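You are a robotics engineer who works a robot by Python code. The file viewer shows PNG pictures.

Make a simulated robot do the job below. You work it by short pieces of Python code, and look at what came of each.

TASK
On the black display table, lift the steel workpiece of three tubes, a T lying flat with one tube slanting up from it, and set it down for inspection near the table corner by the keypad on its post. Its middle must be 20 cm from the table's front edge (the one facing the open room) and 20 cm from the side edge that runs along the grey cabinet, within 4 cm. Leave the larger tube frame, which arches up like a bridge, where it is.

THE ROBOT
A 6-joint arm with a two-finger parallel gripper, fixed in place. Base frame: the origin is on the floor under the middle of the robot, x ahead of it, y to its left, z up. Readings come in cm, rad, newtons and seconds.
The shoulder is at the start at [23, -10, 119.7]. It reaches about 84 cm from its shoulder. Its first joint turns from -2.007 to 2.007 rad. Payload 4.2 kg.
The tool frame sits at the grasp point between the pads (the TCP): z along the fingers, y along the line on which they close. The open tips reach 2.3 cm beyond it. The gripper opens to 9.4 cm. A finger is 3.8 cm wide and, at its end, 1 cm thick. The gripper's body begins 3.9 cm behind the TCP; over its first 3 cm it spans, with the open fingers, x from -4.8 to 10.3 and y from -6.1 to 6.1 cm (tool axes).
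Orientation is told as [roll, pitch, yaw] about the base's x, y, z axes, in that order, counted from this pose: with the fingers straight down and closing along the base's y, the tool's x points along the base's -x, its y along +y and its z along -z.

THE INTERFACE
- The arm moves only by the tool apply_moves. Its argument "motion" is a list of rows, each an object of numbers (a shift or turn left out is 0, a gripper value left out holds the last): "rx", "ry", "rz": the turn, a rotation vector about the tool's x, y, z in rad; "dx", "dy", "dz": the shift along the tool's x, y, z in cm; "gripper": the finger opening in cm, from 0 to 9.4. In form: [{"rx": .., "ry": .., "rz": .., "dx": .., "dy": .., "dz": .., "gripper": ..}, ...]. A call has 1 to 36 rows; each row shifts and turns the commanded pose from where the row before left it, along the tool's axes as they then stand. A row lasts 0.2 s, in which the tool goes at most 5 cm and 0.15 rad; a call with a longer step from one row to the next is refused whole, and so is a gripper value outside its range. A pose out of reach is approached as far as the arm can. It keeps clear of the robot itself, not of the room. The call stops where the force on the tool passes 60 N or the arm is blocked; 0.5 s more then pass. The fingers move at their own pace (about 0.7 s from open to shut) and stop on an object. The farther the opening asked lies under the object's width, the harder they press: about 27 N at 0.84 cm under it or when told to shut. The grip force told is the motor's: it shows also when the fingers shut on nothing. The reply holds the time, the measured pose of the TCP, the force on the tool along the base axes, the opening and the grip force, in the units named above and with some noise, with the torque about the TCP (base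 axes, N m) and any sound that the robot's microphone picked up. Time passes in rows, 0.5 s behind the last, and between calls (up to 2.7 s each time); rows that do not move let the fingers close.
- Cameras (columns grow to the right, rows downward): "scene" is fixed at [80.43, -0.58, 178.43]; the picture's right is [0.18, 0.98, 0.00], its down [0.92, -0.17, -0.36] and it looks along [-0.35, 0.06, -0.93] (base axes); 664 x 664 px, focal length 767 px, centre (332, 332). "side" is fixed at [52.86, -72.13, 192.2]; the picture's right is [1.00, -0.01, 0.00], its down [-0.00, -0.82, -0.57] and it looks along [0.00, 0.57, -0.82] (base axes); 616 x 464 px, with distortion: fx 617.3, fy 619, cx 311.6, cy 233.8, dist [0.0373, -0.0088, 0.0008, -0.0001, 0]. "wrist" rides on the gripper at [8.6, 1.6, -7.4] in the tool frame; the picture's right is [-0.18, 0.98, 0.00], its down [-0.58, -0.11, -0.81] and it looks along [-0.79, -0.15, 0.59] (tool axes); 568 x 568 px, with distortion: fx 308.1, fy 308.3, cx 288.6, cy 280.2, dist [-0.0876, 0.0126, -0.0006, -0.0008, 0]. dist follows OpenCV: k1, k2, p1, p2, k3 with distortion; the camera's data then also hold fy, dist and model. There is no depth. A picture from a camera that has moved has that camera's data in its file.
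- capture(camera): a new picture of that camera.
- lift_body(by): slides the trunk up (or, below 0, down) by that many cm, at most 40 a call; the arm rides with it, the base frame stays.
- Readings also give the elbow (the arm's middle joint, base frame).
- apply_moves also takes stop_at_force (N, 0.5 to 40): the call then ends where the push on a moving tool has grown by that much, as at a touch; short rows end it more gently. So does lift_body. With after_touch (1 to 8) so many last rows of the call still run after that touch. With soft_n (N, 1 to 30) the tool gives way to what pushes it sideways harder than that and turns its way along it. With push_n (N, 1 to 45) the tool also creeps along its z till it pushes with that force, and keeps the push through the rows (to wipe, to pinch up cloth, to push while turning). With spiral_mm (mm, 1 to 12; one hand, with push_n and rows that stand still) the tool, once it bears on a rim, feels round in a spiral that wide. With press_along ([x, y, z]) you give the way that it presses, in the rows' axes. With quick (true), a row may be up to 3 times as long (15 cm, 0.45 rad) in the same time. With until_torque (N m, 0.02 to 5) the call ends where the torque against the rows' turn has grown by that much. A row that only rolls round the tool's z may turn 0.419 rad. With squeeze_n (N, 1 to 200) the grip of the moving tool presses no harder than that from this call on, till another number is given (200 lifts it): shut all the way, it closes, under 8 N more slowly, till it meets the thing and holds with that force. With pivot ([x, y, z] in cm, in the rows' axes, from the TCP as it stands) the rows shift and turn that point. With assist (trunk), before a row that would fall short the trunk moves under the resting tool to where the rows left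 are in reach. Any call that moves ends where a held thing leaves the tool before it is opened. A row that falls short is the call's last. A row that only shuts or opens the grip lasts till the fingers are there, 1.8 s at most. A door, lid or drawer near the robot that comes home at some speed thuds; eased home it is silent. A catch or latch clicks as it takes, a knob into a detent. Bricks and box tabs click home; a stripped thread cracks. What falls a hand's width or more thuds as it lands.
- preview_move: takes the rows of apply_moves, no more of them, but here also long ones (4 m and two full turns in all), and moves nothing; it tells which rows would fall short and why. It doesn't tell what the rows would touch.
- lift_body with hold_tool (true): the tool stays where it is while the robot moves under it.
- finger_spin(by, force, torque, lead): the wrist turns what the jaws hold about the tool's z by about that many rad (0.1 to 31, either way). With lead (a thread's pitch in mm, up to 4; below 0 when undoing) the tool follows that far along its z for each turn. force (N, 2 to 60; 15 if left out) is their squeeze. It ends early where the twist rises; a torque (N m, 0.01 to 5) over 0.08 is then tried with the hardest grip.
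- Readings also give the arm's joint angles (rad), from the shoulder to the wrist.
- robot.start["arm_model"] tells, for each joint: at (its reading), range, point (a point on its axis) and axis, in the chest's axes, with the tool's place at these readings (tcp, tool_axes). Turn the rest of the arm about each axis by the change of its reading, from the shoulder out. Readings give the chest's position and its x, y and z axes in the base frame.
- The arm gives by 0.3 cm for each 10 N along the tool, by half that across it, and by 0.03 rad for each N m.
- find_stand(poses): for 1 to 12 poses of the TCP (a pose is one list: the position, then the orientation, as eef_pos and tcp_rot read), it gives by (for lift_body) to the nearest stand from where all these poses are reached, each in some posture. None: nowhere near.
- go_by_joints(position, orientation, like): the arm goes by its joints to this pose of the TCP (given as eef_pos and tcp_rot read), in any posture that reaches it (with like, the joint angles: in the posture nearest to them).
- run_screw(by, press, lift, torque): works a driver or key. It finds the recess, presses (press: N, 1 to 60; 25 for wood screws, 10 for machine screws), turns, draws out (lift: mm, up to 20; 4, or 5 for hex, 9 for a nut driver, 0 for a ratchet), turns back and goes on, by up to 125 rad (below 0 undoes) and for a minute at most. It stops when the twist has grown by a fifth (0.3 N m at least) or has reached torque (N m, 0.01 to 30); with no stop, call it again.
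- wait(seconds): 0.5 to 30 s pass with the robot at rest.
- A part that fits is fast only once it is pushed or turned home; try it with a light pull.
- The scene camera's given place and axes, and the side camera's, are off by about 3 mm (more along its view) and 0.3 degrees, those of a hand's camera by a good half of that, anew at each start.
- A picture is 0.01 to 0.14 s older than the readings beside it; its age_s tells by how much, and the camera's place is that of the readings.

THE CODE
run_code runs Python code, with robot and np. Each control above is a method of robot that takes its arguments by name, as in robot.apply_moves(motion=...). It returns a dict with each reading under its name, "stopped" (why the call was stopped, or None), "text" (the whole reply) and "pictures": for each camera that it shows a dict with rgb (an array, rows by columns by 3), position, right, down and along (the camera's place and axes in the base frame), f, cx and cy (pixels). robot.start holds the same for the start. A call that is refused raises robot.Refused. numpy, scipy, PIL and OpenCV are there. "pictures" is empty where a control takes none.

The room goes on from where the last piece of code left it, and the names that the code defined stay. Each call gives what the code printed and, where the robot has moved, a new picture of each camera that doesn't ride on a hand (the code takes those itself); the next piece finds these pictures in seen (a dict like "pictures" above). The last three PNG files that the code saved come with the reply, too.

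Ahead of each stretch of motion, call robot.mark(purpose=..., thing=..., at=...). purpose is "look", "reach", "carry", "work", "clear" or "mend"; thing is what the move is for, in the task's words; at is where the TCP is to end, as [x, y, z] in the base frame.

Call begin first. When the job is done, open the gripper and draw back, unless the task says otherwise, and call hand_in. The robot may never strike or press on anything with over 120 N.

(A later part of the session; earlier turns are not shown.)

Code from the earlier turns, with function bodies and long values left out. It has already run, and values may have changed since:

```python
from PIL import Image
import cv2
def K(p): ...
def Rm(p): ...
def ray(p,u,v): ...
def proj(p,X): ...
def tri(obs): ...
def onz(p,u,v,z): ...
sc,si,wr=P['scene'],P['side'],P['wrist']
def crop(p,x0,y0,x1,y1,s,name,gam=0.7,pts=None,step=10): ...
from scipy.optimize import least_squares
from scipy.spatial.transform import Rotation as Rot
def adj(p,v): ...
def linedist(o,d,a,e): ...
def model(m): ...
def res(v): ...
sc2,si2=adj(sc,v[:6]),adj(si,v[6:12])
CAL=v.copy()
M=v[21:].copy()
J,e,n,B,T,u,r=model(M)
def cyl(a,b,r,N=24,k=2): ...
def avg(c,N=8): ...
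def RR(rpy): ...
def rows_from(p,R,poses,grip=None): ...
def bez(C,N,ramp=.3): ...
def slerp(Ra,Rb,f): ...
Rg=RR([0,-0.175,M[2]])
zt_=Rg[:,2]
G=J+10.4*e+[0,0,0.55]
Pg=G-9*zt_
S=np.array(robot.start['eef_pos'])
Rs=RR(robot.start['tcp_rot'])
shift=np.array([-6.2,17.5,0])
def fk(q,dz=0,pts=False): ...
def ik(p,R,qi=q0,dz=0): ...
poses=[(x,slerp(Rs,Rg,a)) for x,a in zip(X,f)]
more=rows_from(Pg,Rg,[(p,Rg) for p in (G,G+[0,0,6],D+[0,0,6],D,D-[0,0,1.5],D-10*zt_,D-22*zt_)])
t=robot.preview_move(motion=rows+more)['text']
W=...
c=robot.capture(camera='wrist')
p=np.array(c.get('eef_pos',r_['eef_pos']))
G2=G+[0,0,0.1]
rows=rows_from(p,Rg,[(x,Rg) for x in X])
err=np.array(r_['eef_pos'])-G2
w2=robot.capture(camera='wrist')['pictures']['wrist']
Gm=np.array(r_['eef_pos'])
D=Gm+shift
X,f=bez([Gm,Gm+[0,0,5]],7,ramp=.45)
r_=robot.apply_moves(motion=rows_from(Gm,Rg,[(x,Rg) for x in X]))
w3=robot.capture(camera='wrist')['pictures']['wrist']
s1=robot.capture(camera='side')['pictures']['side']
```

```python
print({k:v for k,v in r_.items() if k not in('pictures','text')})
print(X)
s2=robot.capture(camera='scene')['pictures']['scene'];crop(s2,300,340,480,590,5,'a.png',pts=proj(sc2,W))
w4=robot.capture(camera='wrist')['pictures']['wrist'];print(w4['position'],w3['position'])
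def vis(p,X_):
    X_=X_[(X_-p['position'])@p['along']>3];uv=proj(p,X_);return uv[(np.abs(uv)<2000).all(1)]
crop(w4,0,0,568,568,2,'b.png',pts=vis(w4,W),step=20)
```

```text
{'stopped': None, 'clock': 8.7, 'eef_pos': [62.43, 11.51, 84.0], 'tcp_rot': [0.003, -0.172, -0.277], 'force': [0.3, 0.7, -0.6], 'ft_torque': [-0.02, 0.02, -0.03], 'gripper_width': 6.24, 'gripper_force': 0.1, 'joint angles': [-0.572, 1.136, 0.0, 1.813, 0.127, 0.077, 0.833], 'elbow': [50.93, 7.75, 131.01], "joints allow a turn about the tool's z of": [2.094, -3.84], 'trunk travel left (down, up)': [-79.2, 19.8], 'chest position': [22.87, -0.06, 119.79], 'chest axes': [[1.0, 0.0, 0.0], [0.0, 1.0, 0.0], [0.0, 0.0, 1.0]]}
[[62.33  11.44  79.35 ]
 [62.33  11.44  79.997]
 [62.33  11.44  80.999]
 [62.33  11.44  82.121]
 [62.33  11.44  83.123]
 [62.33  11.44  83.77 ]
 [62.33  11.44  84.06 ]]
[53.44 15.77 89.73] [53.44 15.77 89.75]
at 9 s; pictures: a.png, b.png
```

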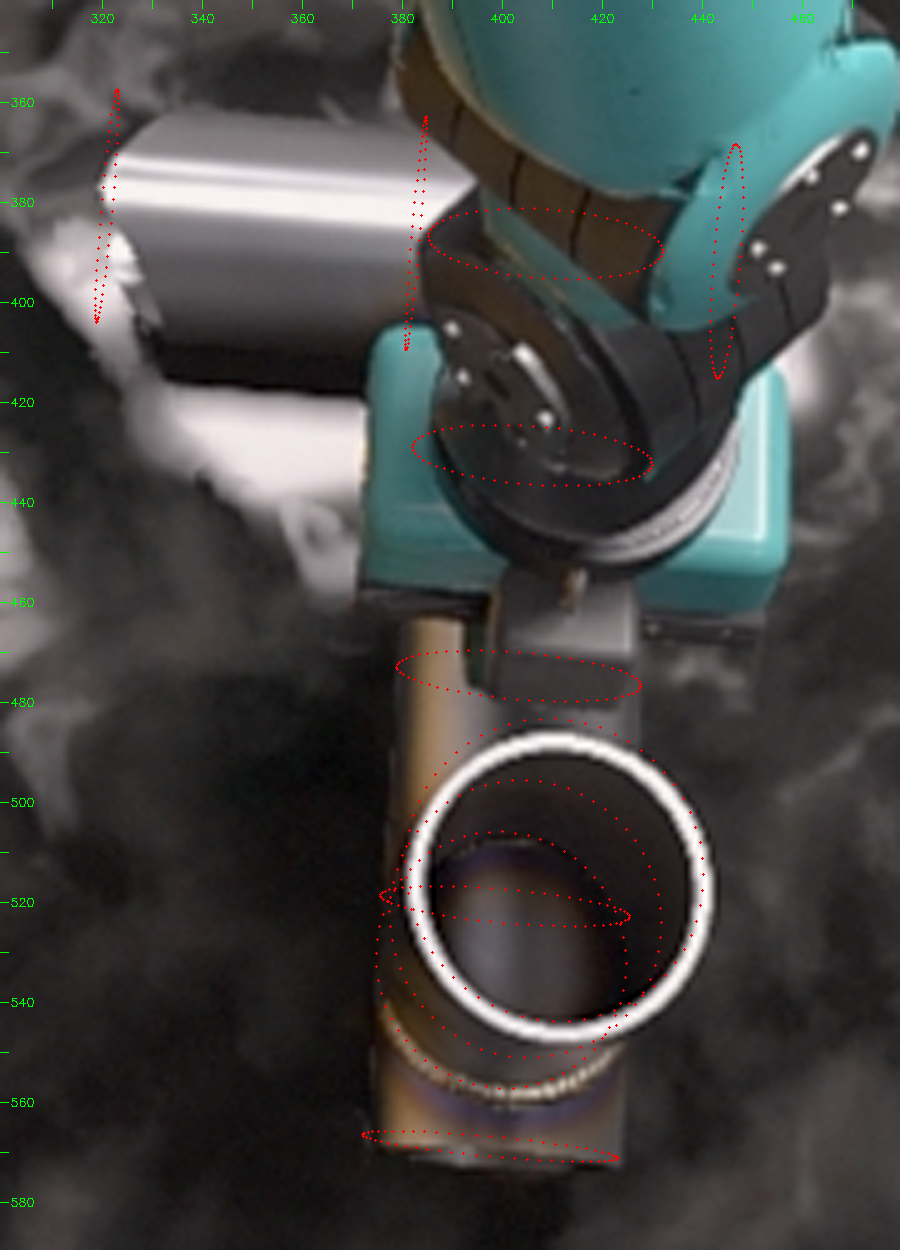

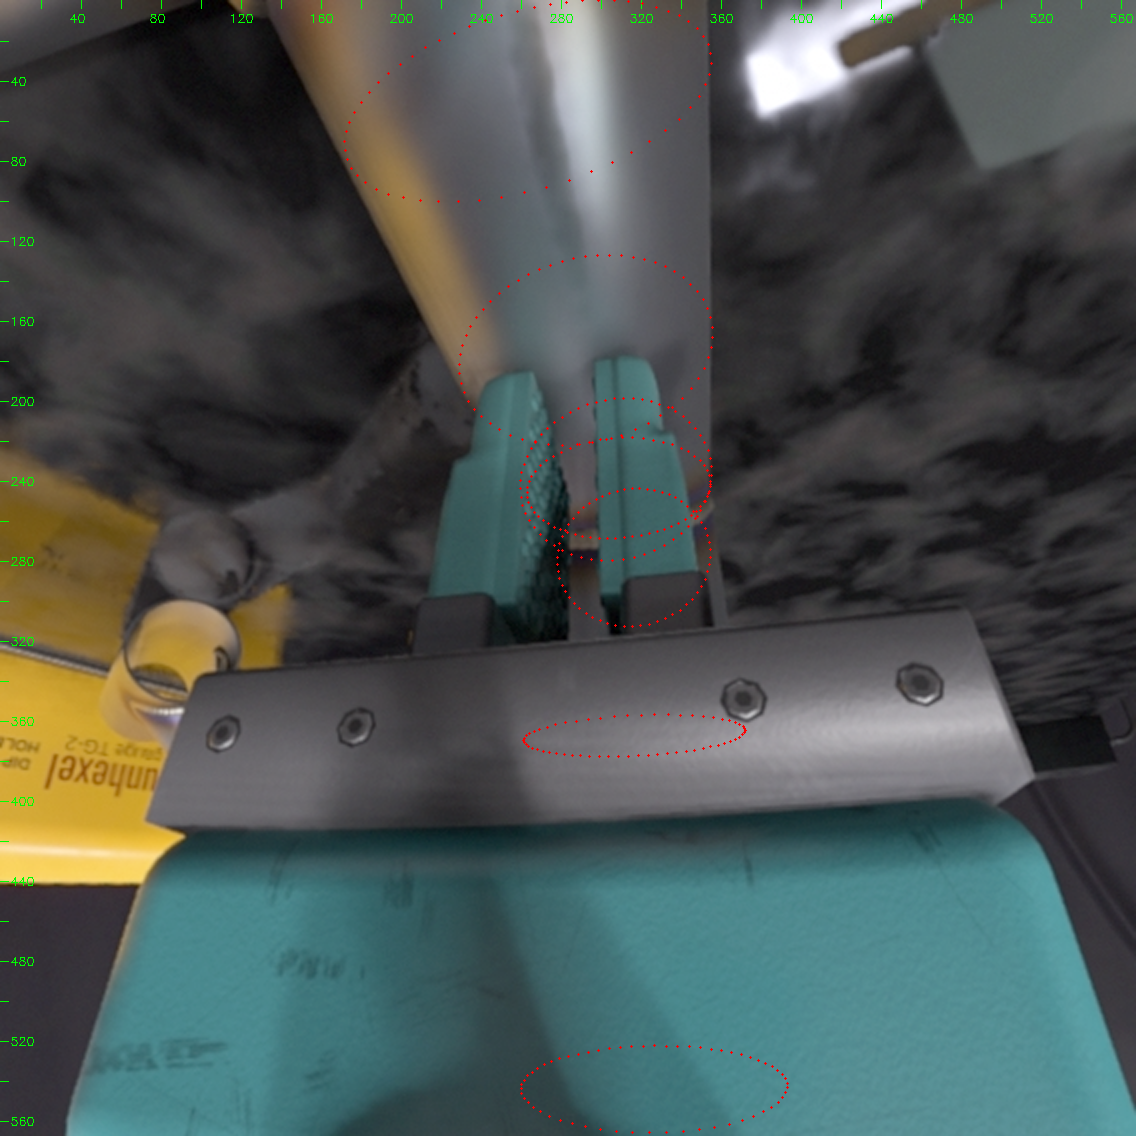

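```python
w5=robot.capture(camera='wrist')['pictures']['wrist'];print(w5['position'],w5['age_s'],w3['age_s'],w4['age_s'])
s1=robot.capture(camera='side')['pictures']['side']
def moved(m,d):
    m=m.copy();c,s_=np.cos(d[2]),np.sin(d[2]);t=m[8:10]-m[:2]
    m[:2]+=d[:2];m[2]+=d[2];m[8:10]=m[:2]+[c*t[0]-s_*t[1],s_*t[0]+c*t[1]];return m
def cloud(m):
    J,e,n,B,T,u,r=model(m);return np.vstack([cyl(J-m[6]*n,J+m[5]*n,r,60,3),cyl(J,J+m[4]*e,r,60,5),cyl(B,T,r,60,3)])
def tm(a,b,box,R_=8):
    x0,y0,x1,y1=box;k=6
    A=cv2.resize(a['rgb'][y0:y1,x0:x1],None,fx=k,fy=k,interpolation=cv2.INTER_CUBIC);B_=cv2.resize(b['rgb'][y0-R_:y1+R_,x0-R_:x1+R_],None,fx=k,fy=k,interpolation=cv2.INTER_CUBIC)
    m=cv2.matchTemplate(B_,A,cv2.TM_CCOEFF_NORMED);_,mx,_,l=cv2.minMaxLoc(m);return np.array(l)/k-R_,mx
obs=[(sc2,T,tm(sc,s2,(378,500,445,548))),(si2,T,tm(si,s1,(375,160,411,190))),(sc2,J-11*n+[0,0,r],tm(sc,s2,(318,356,345,384))),(si2,J-11*n,tm(si,s1,(277,225,308,256))),(si2,B+[0,0,r],tm(si,s1,(372,205,408,238)))]
print([o_[2] for o_ in obs])
def f_(d):
    Rz=Rot.from_rotvec([0,0,d[2]]).as_matrix()
    return np.concatenate([proj(c,J+Rz@(X_-J)+[d[0],d[1],0])[0]-proj(c,X_)[0]-t[0] for c,X_,t in obs])
s=least_squares(f_,np.zeros(3));print(s.x,s.fun)
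M1=moved(M,s.x);print(M1)
crop(w5,0,0,568,568,2,'a.png',pts=vis(w5,cloud(M1)),step=20)
crop(s1,250,100,450,270,5,'b.png',pts=proj(si2,cloud(M1)))
crop(w2,0,0,568,568,2,'c.png',pts=vis(w2,cyl(J+4*e,J+14*e,r,90,6)),step=20)
```

```text
[53.44 15.77 89.73] 0.035 0.046 0.035
[(array([1. , 3.5]), 0.9921064376831055), (array([1.833, 0.   ]), 0.9386033415794373), (array([-0.167,  2.5  ]), 0.9787120223045349), (array([1.5  , 0.333]), 0.9715260863304138), (array([1.5  , 0.167]), 0.893193781375885)]
[ 0.331 -0.065  0.004] [-0.208 -0.211 -0.114 -0.036  0.103  0.238  0.177 -0.051  0.075 -0.201]
[52.523 14.472 -0.273  3.18  23.624  4.935 11.98  19.015 70.819  9.188 94.797 74.895]
at 9 s; pictures: a.png, b.png, c.png
```

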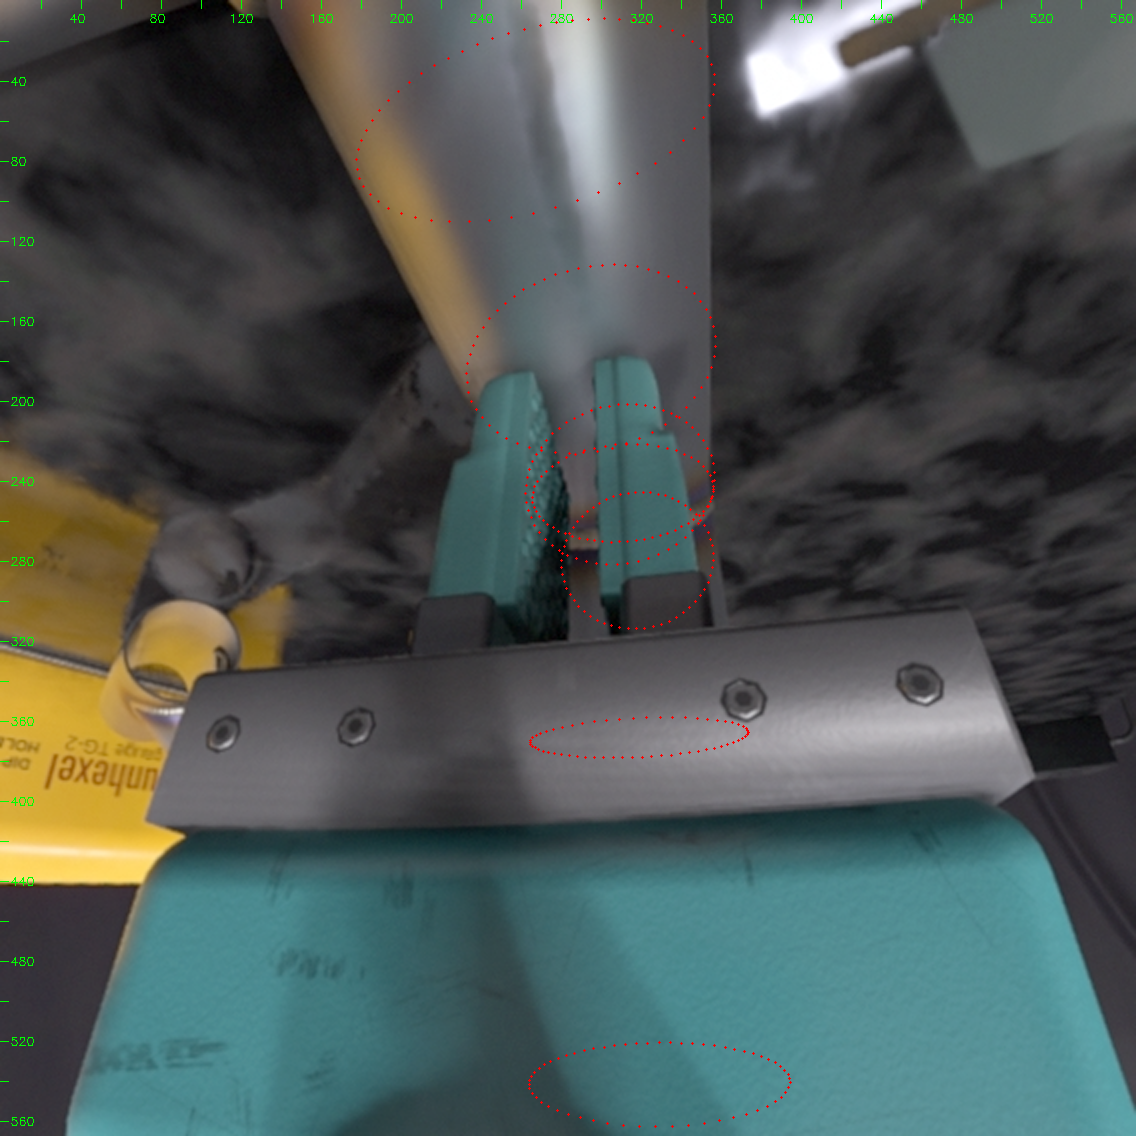

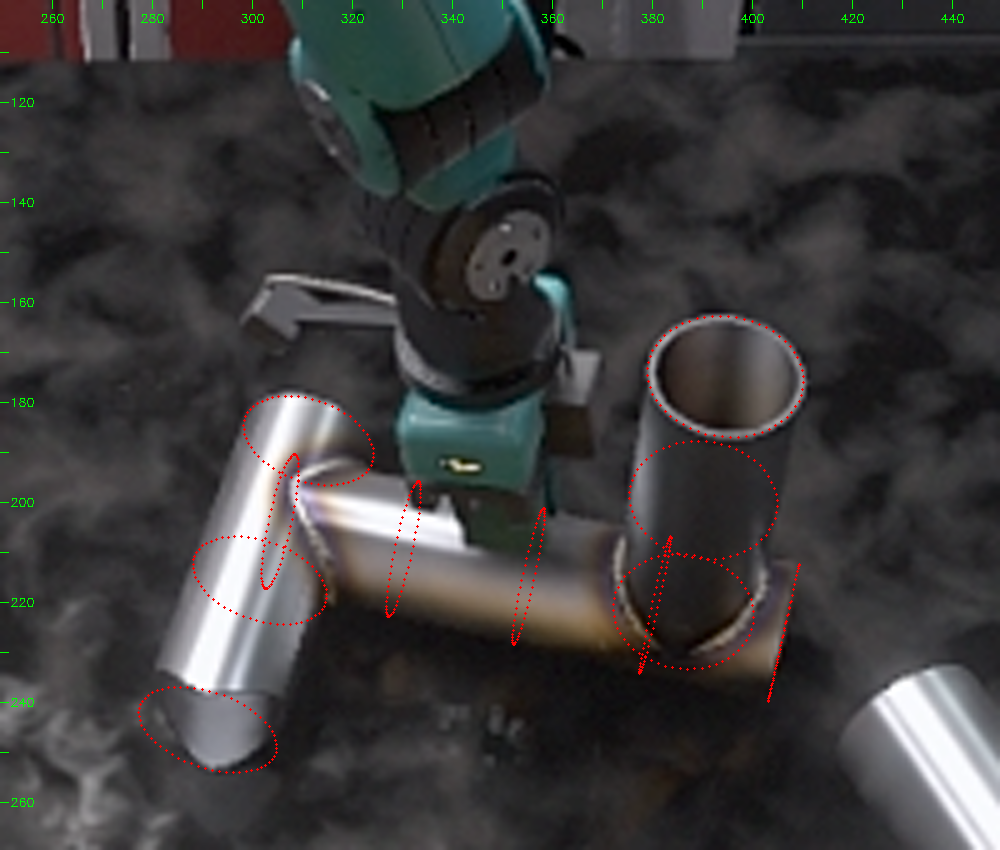

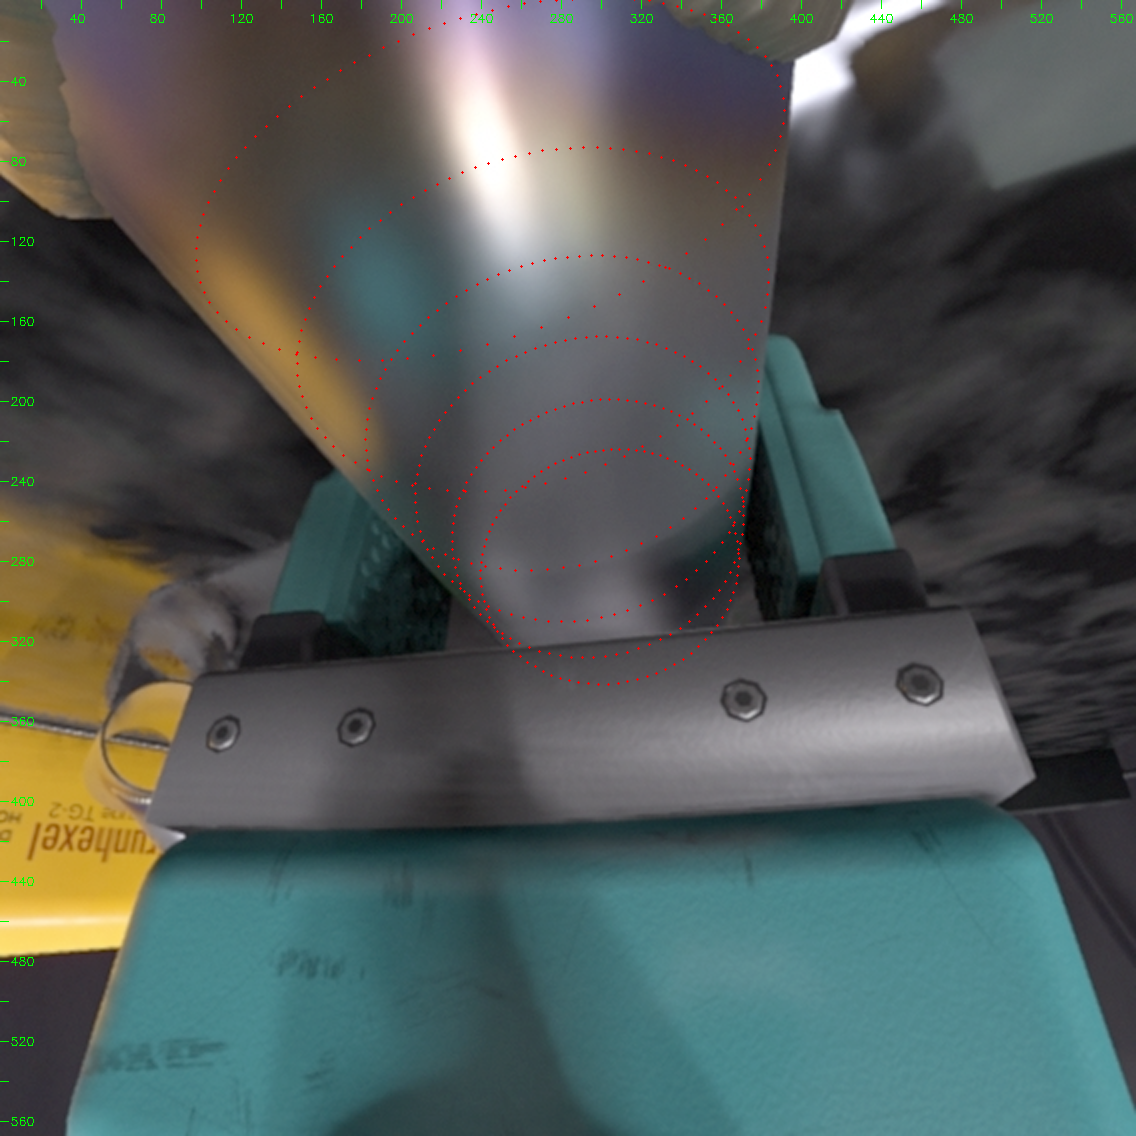

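```python
J,e,n,B,T,u,r=model(M1)
cmd=np.array([62.39,11.62,84.02])
G=J+10.5*e+[0,0,0.3]
robot.mark(purpose='mend',thing='steel workpiece of three tubes',at=[float(x) for x in G])
X,f=bez([cmd,G],6,ramp=.4)
r_=robot.apply_moves(motion=[dict(gripper=9.4)]+rows_from(cmd,Rg,[(x,Rg) for x in X],grip=9.4));cmd=G.copy();print(r_['text'],r_['stopped'])
err=np.array(r_['eef_pos'])-G;print(err)
if r_['stopped'] is None and np.linalg.norm(r_['force'])<5 and np.linalg.norm(err)<.6:
    r_=robot.apply_moves(motion=[dict(gripper=0)]);print(r_['text']);Gm=np.array(r_['eef_pos'])
    w2=robot.capture(camera='wrist')['pictures']['wrist']
    X,f=bez([cmd,cmd+[0,0,1.2]],5,ramp=.2)
    r_=robot.apply_moves(motion=rows_from(cmd,Rg,[(x,Rg) for x in X],grip=0));cmd=X[-1];print(r_['text'],r_['stopped'])
    w3=robot.capture(camera='wrist')['pictures']['wrist']
    Image.fromarray(np.hstack([w2['rgb'],w3['rgb']])).save('a.png')
    s1=robot.capture(camera='side')['pictures']['side'];crop(s1,250,100,450,270,5,'b.png',pts=proj(si2,cloud(M1)))
```

```text
clock: 11.6
eef_pos: [62.51, 11.53, 78.19]
tcp_rot: [0.003, -0.172, -0.279]
force: [0.2, 0.0, 0.0]
ft_torque: [0.02, 0.01, 0.01]
gripper_width: 9.38
gripper_force: 0.1
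joint angles: [-0.571, 1.292, 0.0, 1.702, 0.127, 0.031, 0.836]
elbow: [52.28, 8.76, 125.5]
joints allow a turn about the tool's z of: [2.094, -3.84]
trunk travel left (down, up): [-79.2, 19.8]
chest position: [22.89, -0.06, 119.78]
chest axes: [[1.0, 0.0, -0.0002], [0.0, 1.0, 0.0], [0.0002, 0.0, 1.0]] None
[-0.125 -0.112 -0.185]
clock: 12.7
eef_pos: [62.49, 11.58, 78.19]
tcp_rot: [-0.002, -0.17, -0.274]
force: [-0.6, -1.5, 0.5]
mean force: [0.09, 0.13, -0.04]
ft_torque: [0.09, -0.04, 0.0]
gripper_width: 6.24
gripper_force: 27.1
joint angles: [-0.572, 1.292, 0.0, 1.7, 0.131, 0.038, 0.834]
elbow: [52.07, 8.75, 125.92]
joints allow a turn about the tool's z of: [2.094, -3.84]
trunk travel left (down, up): [-79.2, 19.8]
chest position: [22.88, -0.06, 119.79]
chest axes: [[1.0, 0.0, -0.0001], [0.0, 1.0, 0.0], [0.0001, 0.0, 1.0]]
clock: 14.1
eef_pos: [62.4, 11.77, 79.63]
tcp_rot: [0.0, -0.17, -0.274]
force: [-0.5, -0.1, -16.1]
ft_torque: [0.16, -0.02, 0.01]
gripper_width: 6.24
gripper_force: 26.8
joint angles: [-0.576, 1.255, 0.0, 1.728, 0.129, 0.047, 0.838]
elbow: [51.5, 8.5, 127.29]
joints allow a turn about the tool's z of: [2.094, -3.84]
trunk travel left (down, up): [-79.2, 19.8]
chest position: [22.92, -0.05, 119.78]
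chest axes: [[1.0, 0.0, -0.0005], [0.0, 1.0, -0.0001], [0.0005, 0.0001, 1.0]] None
at 14 s; pictures: scene, side, a.png, b.png
```

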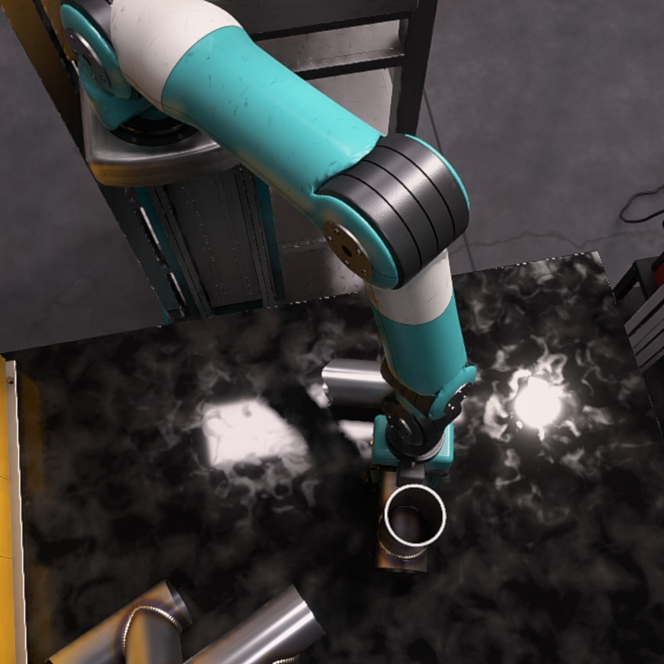

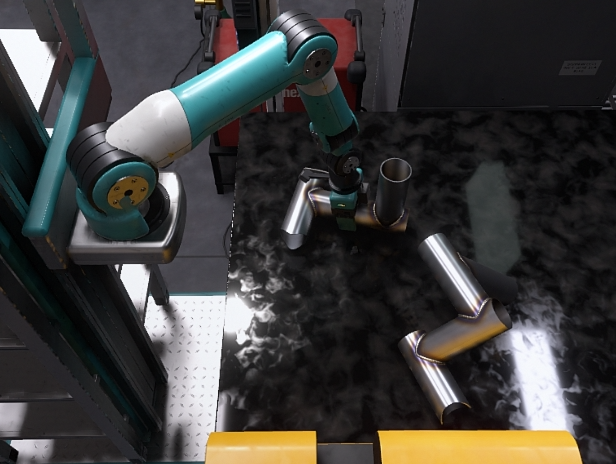

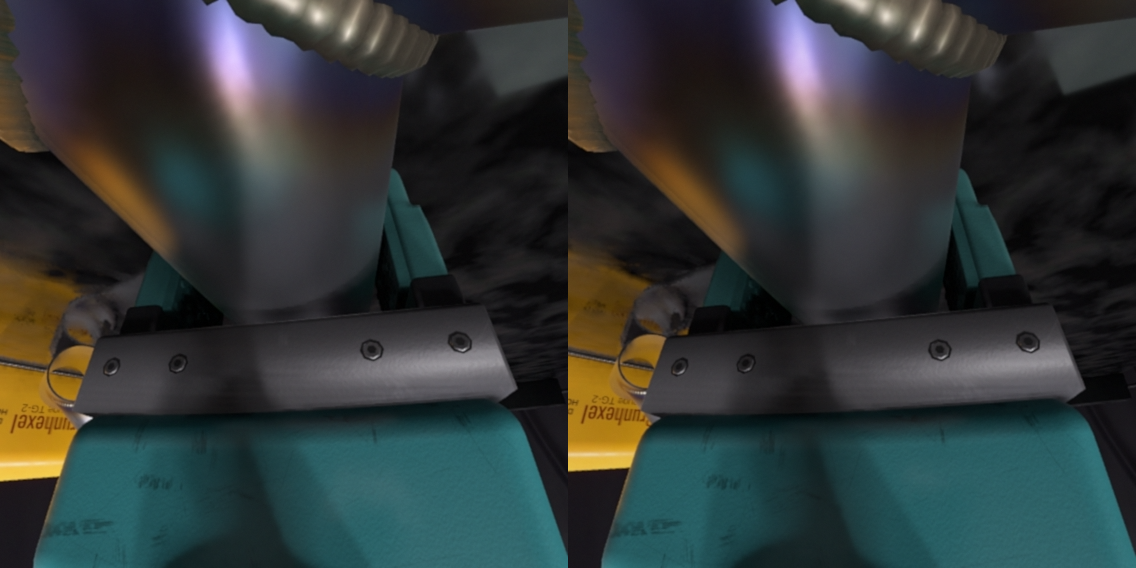

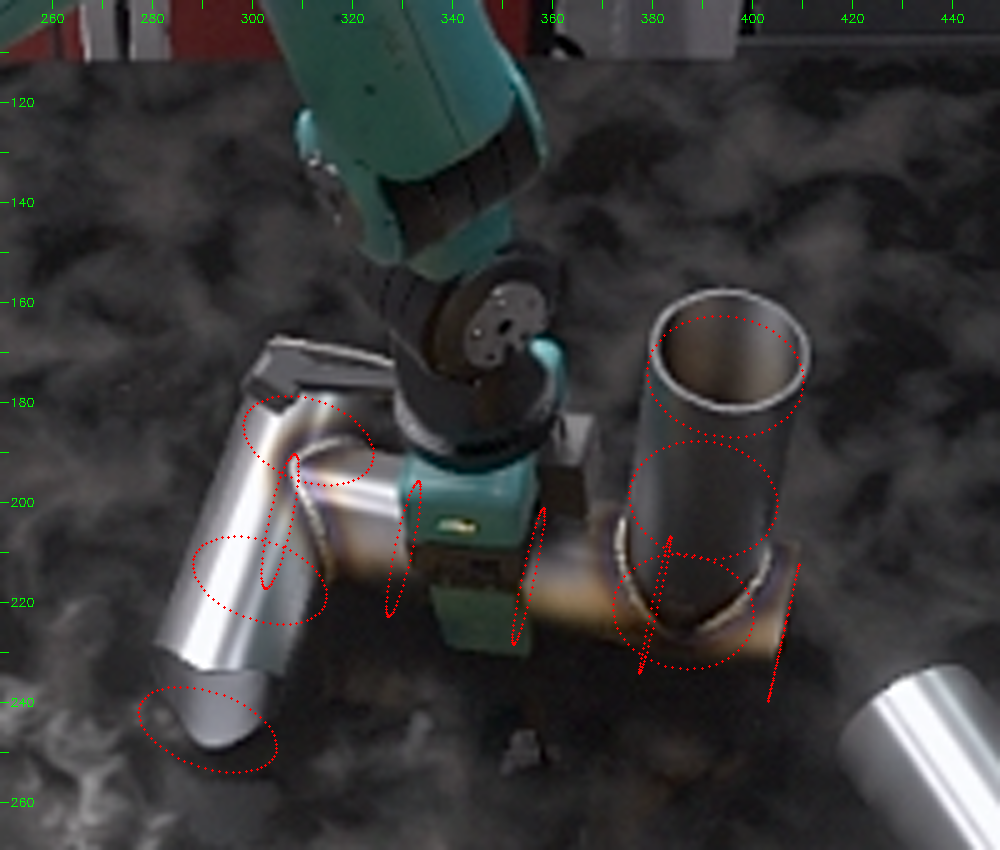

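```python
shift=np.array([-6.55,17.5,0]);D=G+shift
robot.mark(purpose='carry',thing='steel workpiece of three tubes',at=[float(x) for x in D])
E=D+[0,0,0.7]
X,f=bez([cmd,cmd+[0,0,2.6]+.1*shift,E+[0,0,3]-.05*shift,E],16,ramp=.35)
rows=rows_from(cmd,Rg,[(x,Rg) for x in X],grip=0)
t=robot.preview_move(motion=rows)['text'];print(t)
if t.startswith('every'):
    r_=robot.apply_moves(motion=rows);cmd=E.copy();print(r_['text'],r_['stopped'])
    if r_['stopped'] is None and r_['force'][2]<-10 and r_['gripper_force']>20:
        r_=robot.apply_moves(motion=rows_from(cmd,Rg,[(cmd-[0,0,.15*i],Rg) for i in range(1,10)],grip=0),stop_at_force=8);print(r_['text'],r_['stopped'])
    w3=robot.capture(camera='wrist')['pictures']['wrist']
    Image.fromarray(np.hstack([w2['rgb'],w3['rgb']])).save('a.png')
```

```text
every row is in reach
clock: 17.7
eef_pos: [55.97, 29.19, 79.2]
tcp_rot: [-0.002, -0.17, -0.274]
force: [0.9, -1.0, -15.9]
ft_torque: [0.14, 0.01, -0.05]
gripper_width: 6.24
gripper_force: 27.1
joint angles: [-0.951, 1.349, 0.0, 1.401, 0.171, 0.33, 1.166]
elbow: [43.11, 18.22, 123.84]
joints allow a turn about the tool's z of: [1.745, -4.189]
trunk travel left (down, up): [-79.2, 19.8]
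chest position: [22.92, -0.03, 119.78]
chest axes: [[1.0, 0.0, -0.0004], [0.0, 1.0, -0.0002], [0.0004, 0.0002, 1.0]] None
clock: 19.9
eef_pos: [56.09, 29.23, 78.38]
tcp_rot: [-0.002, -0.172, -0.275]
force: [-0.1, 0.8, -13.4]
ft_torque: [0.24, 0.13, 0.0]
gripper_width: 6.24
gripper_force: 26.7
joint angles: [-0.951, 1.372, 0.0, 1.384, 0.171, 0.325, 1.168]
elbow: [43.24, 18.21, 123.19]
joints allow a turn about the tool's z of: [1.745, -4.189]
trunk travel left (down, up): [-79.2, 19.8]
chest position: [22.92, -0.04, 119.77]
chest axes: [[1.0, 0.0, -0.0004], [0.0, 1.0, -0.0002], [0.0004, 0.0002, 1.0]]
stopped in row 9: the force on the tool changed by as much as was asked; the commanded pose now lies on the row's line, as far along as the tool got stopped in row 9: the force on the tool changed by as much as was asked; the commanded pose now lies on the row's line, as far along as the tool got
at 20 s; pictures: scene, side, a.png
```

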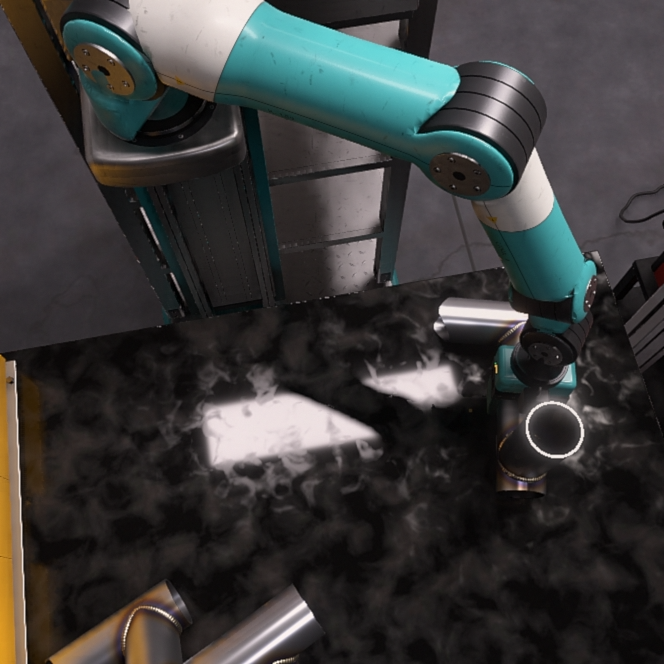

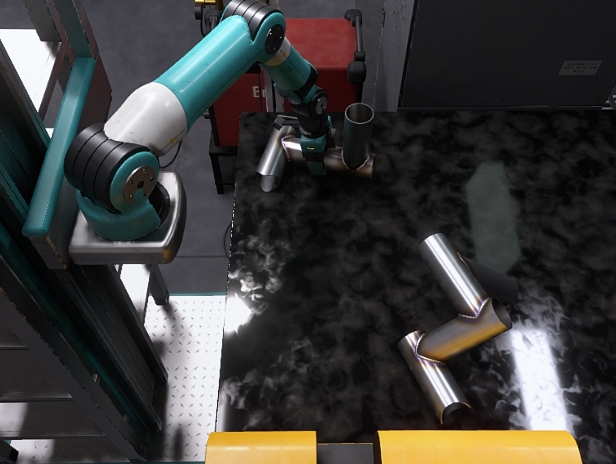

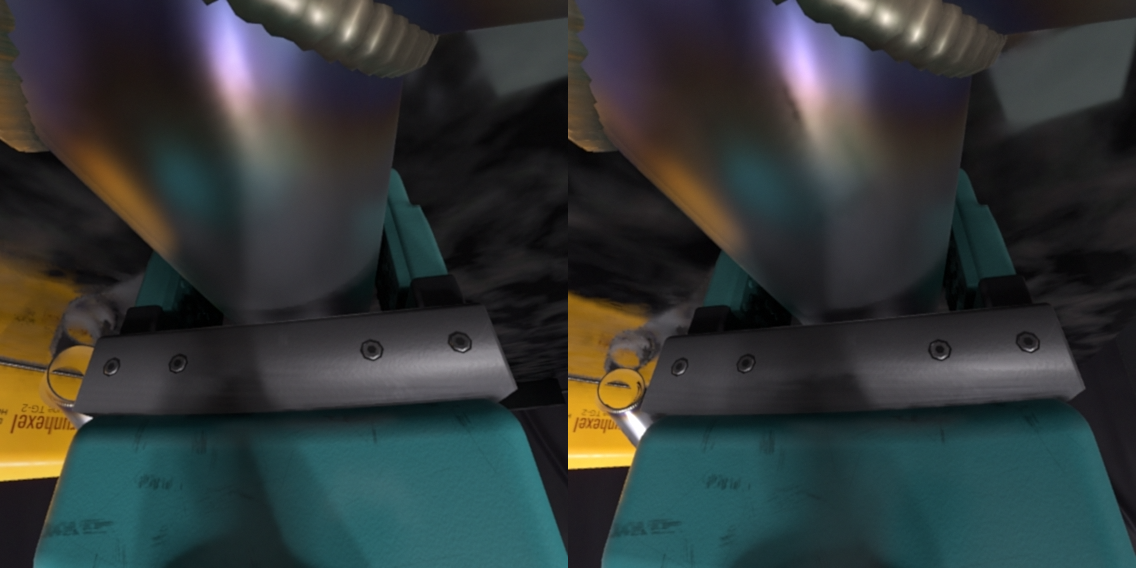

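```python
Tn,er=tri([(sc2,554.5,429.5),(si2,358.5,113.5)]);print(Tn,er,T+shift)
p=np.array(r_['eef_pos'])
U=p-21*Rg[:,2]
X,f=bez([p,U],10,ramp=.4)
back=[dict(gripper=9.4)]+rows_from(p,Rg,[(x,Rg) for x in X],grip=9.4)
t=robot.preview_move(motion=back)['text'];print(t)
if np.linalg.norm((Tn-T-shift)[:2])<1:
    r_=robot.apply_moves(motion=rows_from(p,Rg,[(p-[0,0,.18*i],Rg) for i in (1,2)],grip=0));print(r_['text'])
    if r_['force'][2]>-9 and t.startswith('every'):
        robot.mark(purpose='clear',thing='steel workpiece of three tubes',at=[float(x) for x in U])
        r_=robot.apply_moves(motion=back);print(r_['text'],r_['stopped'])
```

```text
[64.355 27.063 94.359] [array([ 0.1, -0.3]), array([0.1, 0.1])] [64.269 26.688 94.797]
every row is in reach
clock: 20.4
eef_pos: [56.07, 29.22, 78.38]
tcp_rot: [-0.002, -0.172, -0.275]
force: [0.9, -1.4, -7.0]
ft_torque: [0.07, -0.01, -0.01]
gripper_width: 6.24
gripper_force: 27.0
joint angles: [-0.951, 1.372, 0.0, 1.382, 0.171, 0.325, 1.168]
elbow: [43.24, 18.21, 123.19]
joints allow a turn about the tool's z of: [1.745, -4.189]
trunk travel left (down, up): [-79.2, 19.8]
chest position: [22.9, -0.06, 119.8]
chest axes: [[1.0, -0.0001, -0.0002], [0.0001, 1.0, 0.0], [0.0002, 0.0, 1.0]]
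clock: 23.7
eef_pos: [52.53, 30.23, 98.62]
tcp_rot: [-0.002, -0.173, -0.273]
force: [0.3, -0.1, 0.0]
ft_torque: [-0.01, -0.01, -0.03]
gripper_width: 9.41
gripper_force: 0.0
joint angles: [-1.025, 0.857, 0.0, 1.7, 0.194, 0.531, 1.196]
elbow: [38.05, 14.57, 139.81]
joints allow a turn about the tool's z of: [1.745, -4.189]
trunk travel left (down, up): [-79.2, 19.8]
chest position: [22.88, -0.06, 119.79]
chest axes: [[1.0, 0.0, -0.0001], [0.0, 1.0, 0.0], [0.0001, 0.0, 1.0]] None
at 24 s; pictures: scene, side
```

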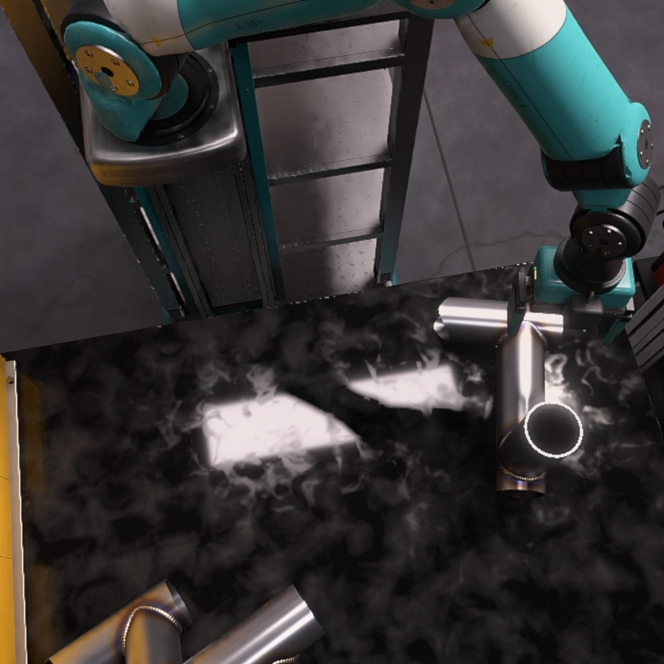

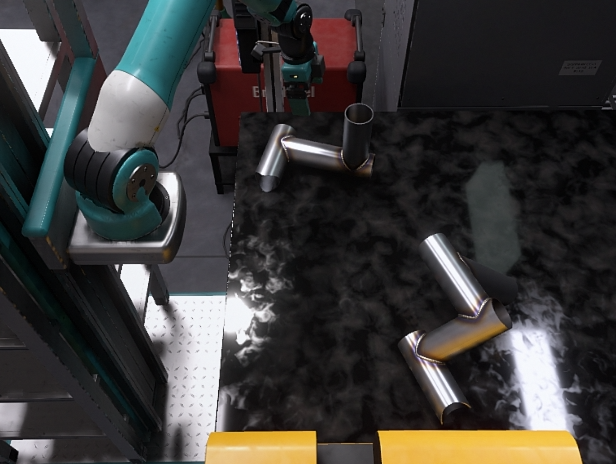

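```python
M2=moved(M1,np.array([56.07-Gm[0],29.22-Gm[1],0]));W2=cloud(M2)
a=robot.capture(camera='scene')['pictures']['scene'];b=robot.capture(camera='side')['pictures']['side']
crop(a,410,260,640,520,4,'a.png',pts=proj(sc2,W2));crop(b,225,90,395,205,6,'b.png',pts=proj(si2,W2))
J2,e2,n2,*_=model(M2);C=CAL[18:20]
for nm,m in dict(mass=J2+10.5*e2-.9*n2,box=(W2.min(0)+W2.max(0))/2,ownbox=J2+10.2*e2-3.5*n2).items(): print(nm,round(m[0]-C[0],1),round(C[1]-m[1],1))
print('frame',tm(si,b,(400,235,515,425)),tm(sc,a,(100,580,325,650)))
```

```text
mass 20.7 19.2
box 19.5 18.9
ownbox 19.7 21.6
frame (array([0., 0.]), 0.9989075064659119) (array([0., 0.]), 0.9988497495651245)
at 24 s; pictures: a.png, b.png
```

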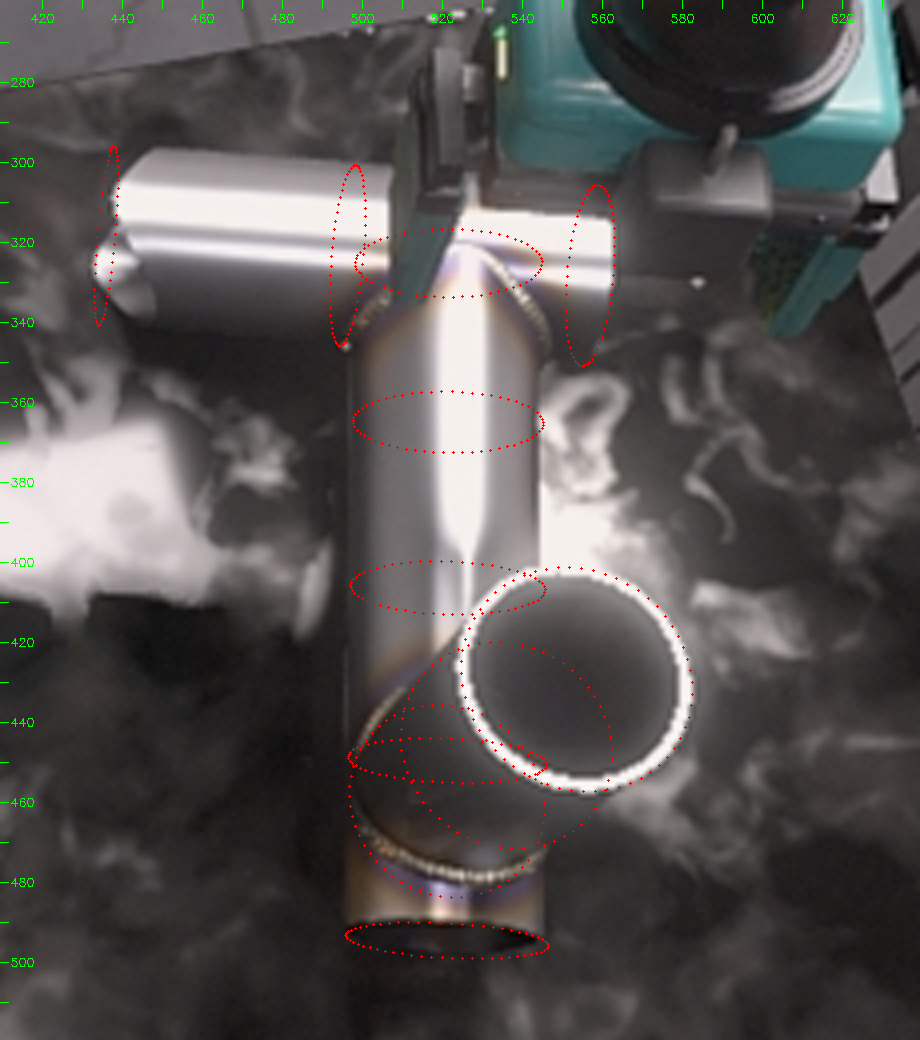

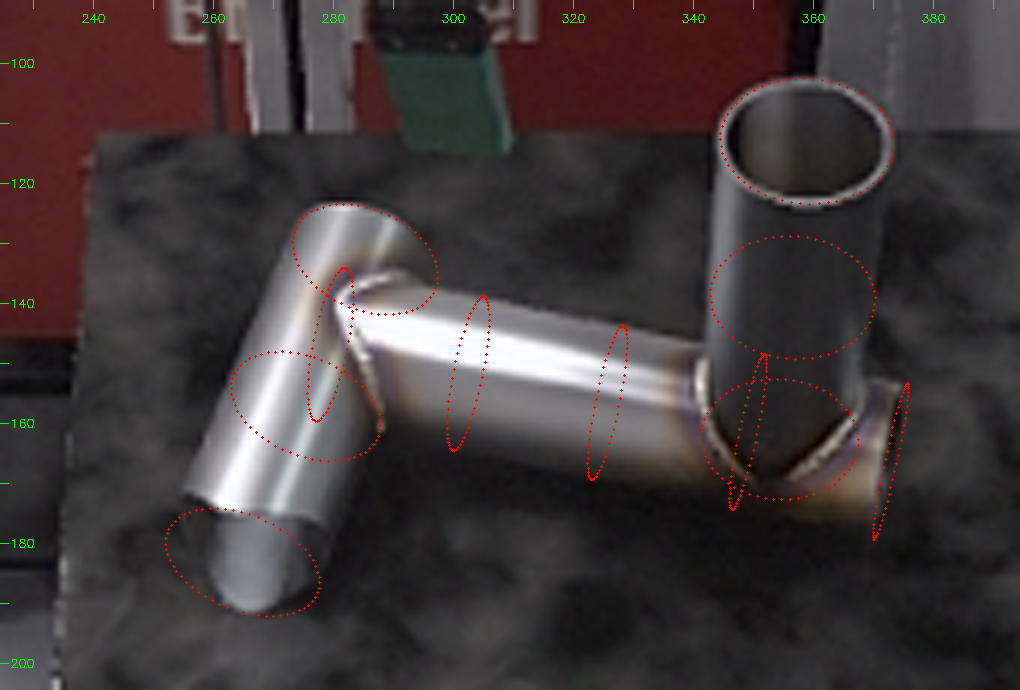

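Request:
hand_in()

```text
Handed in.
```

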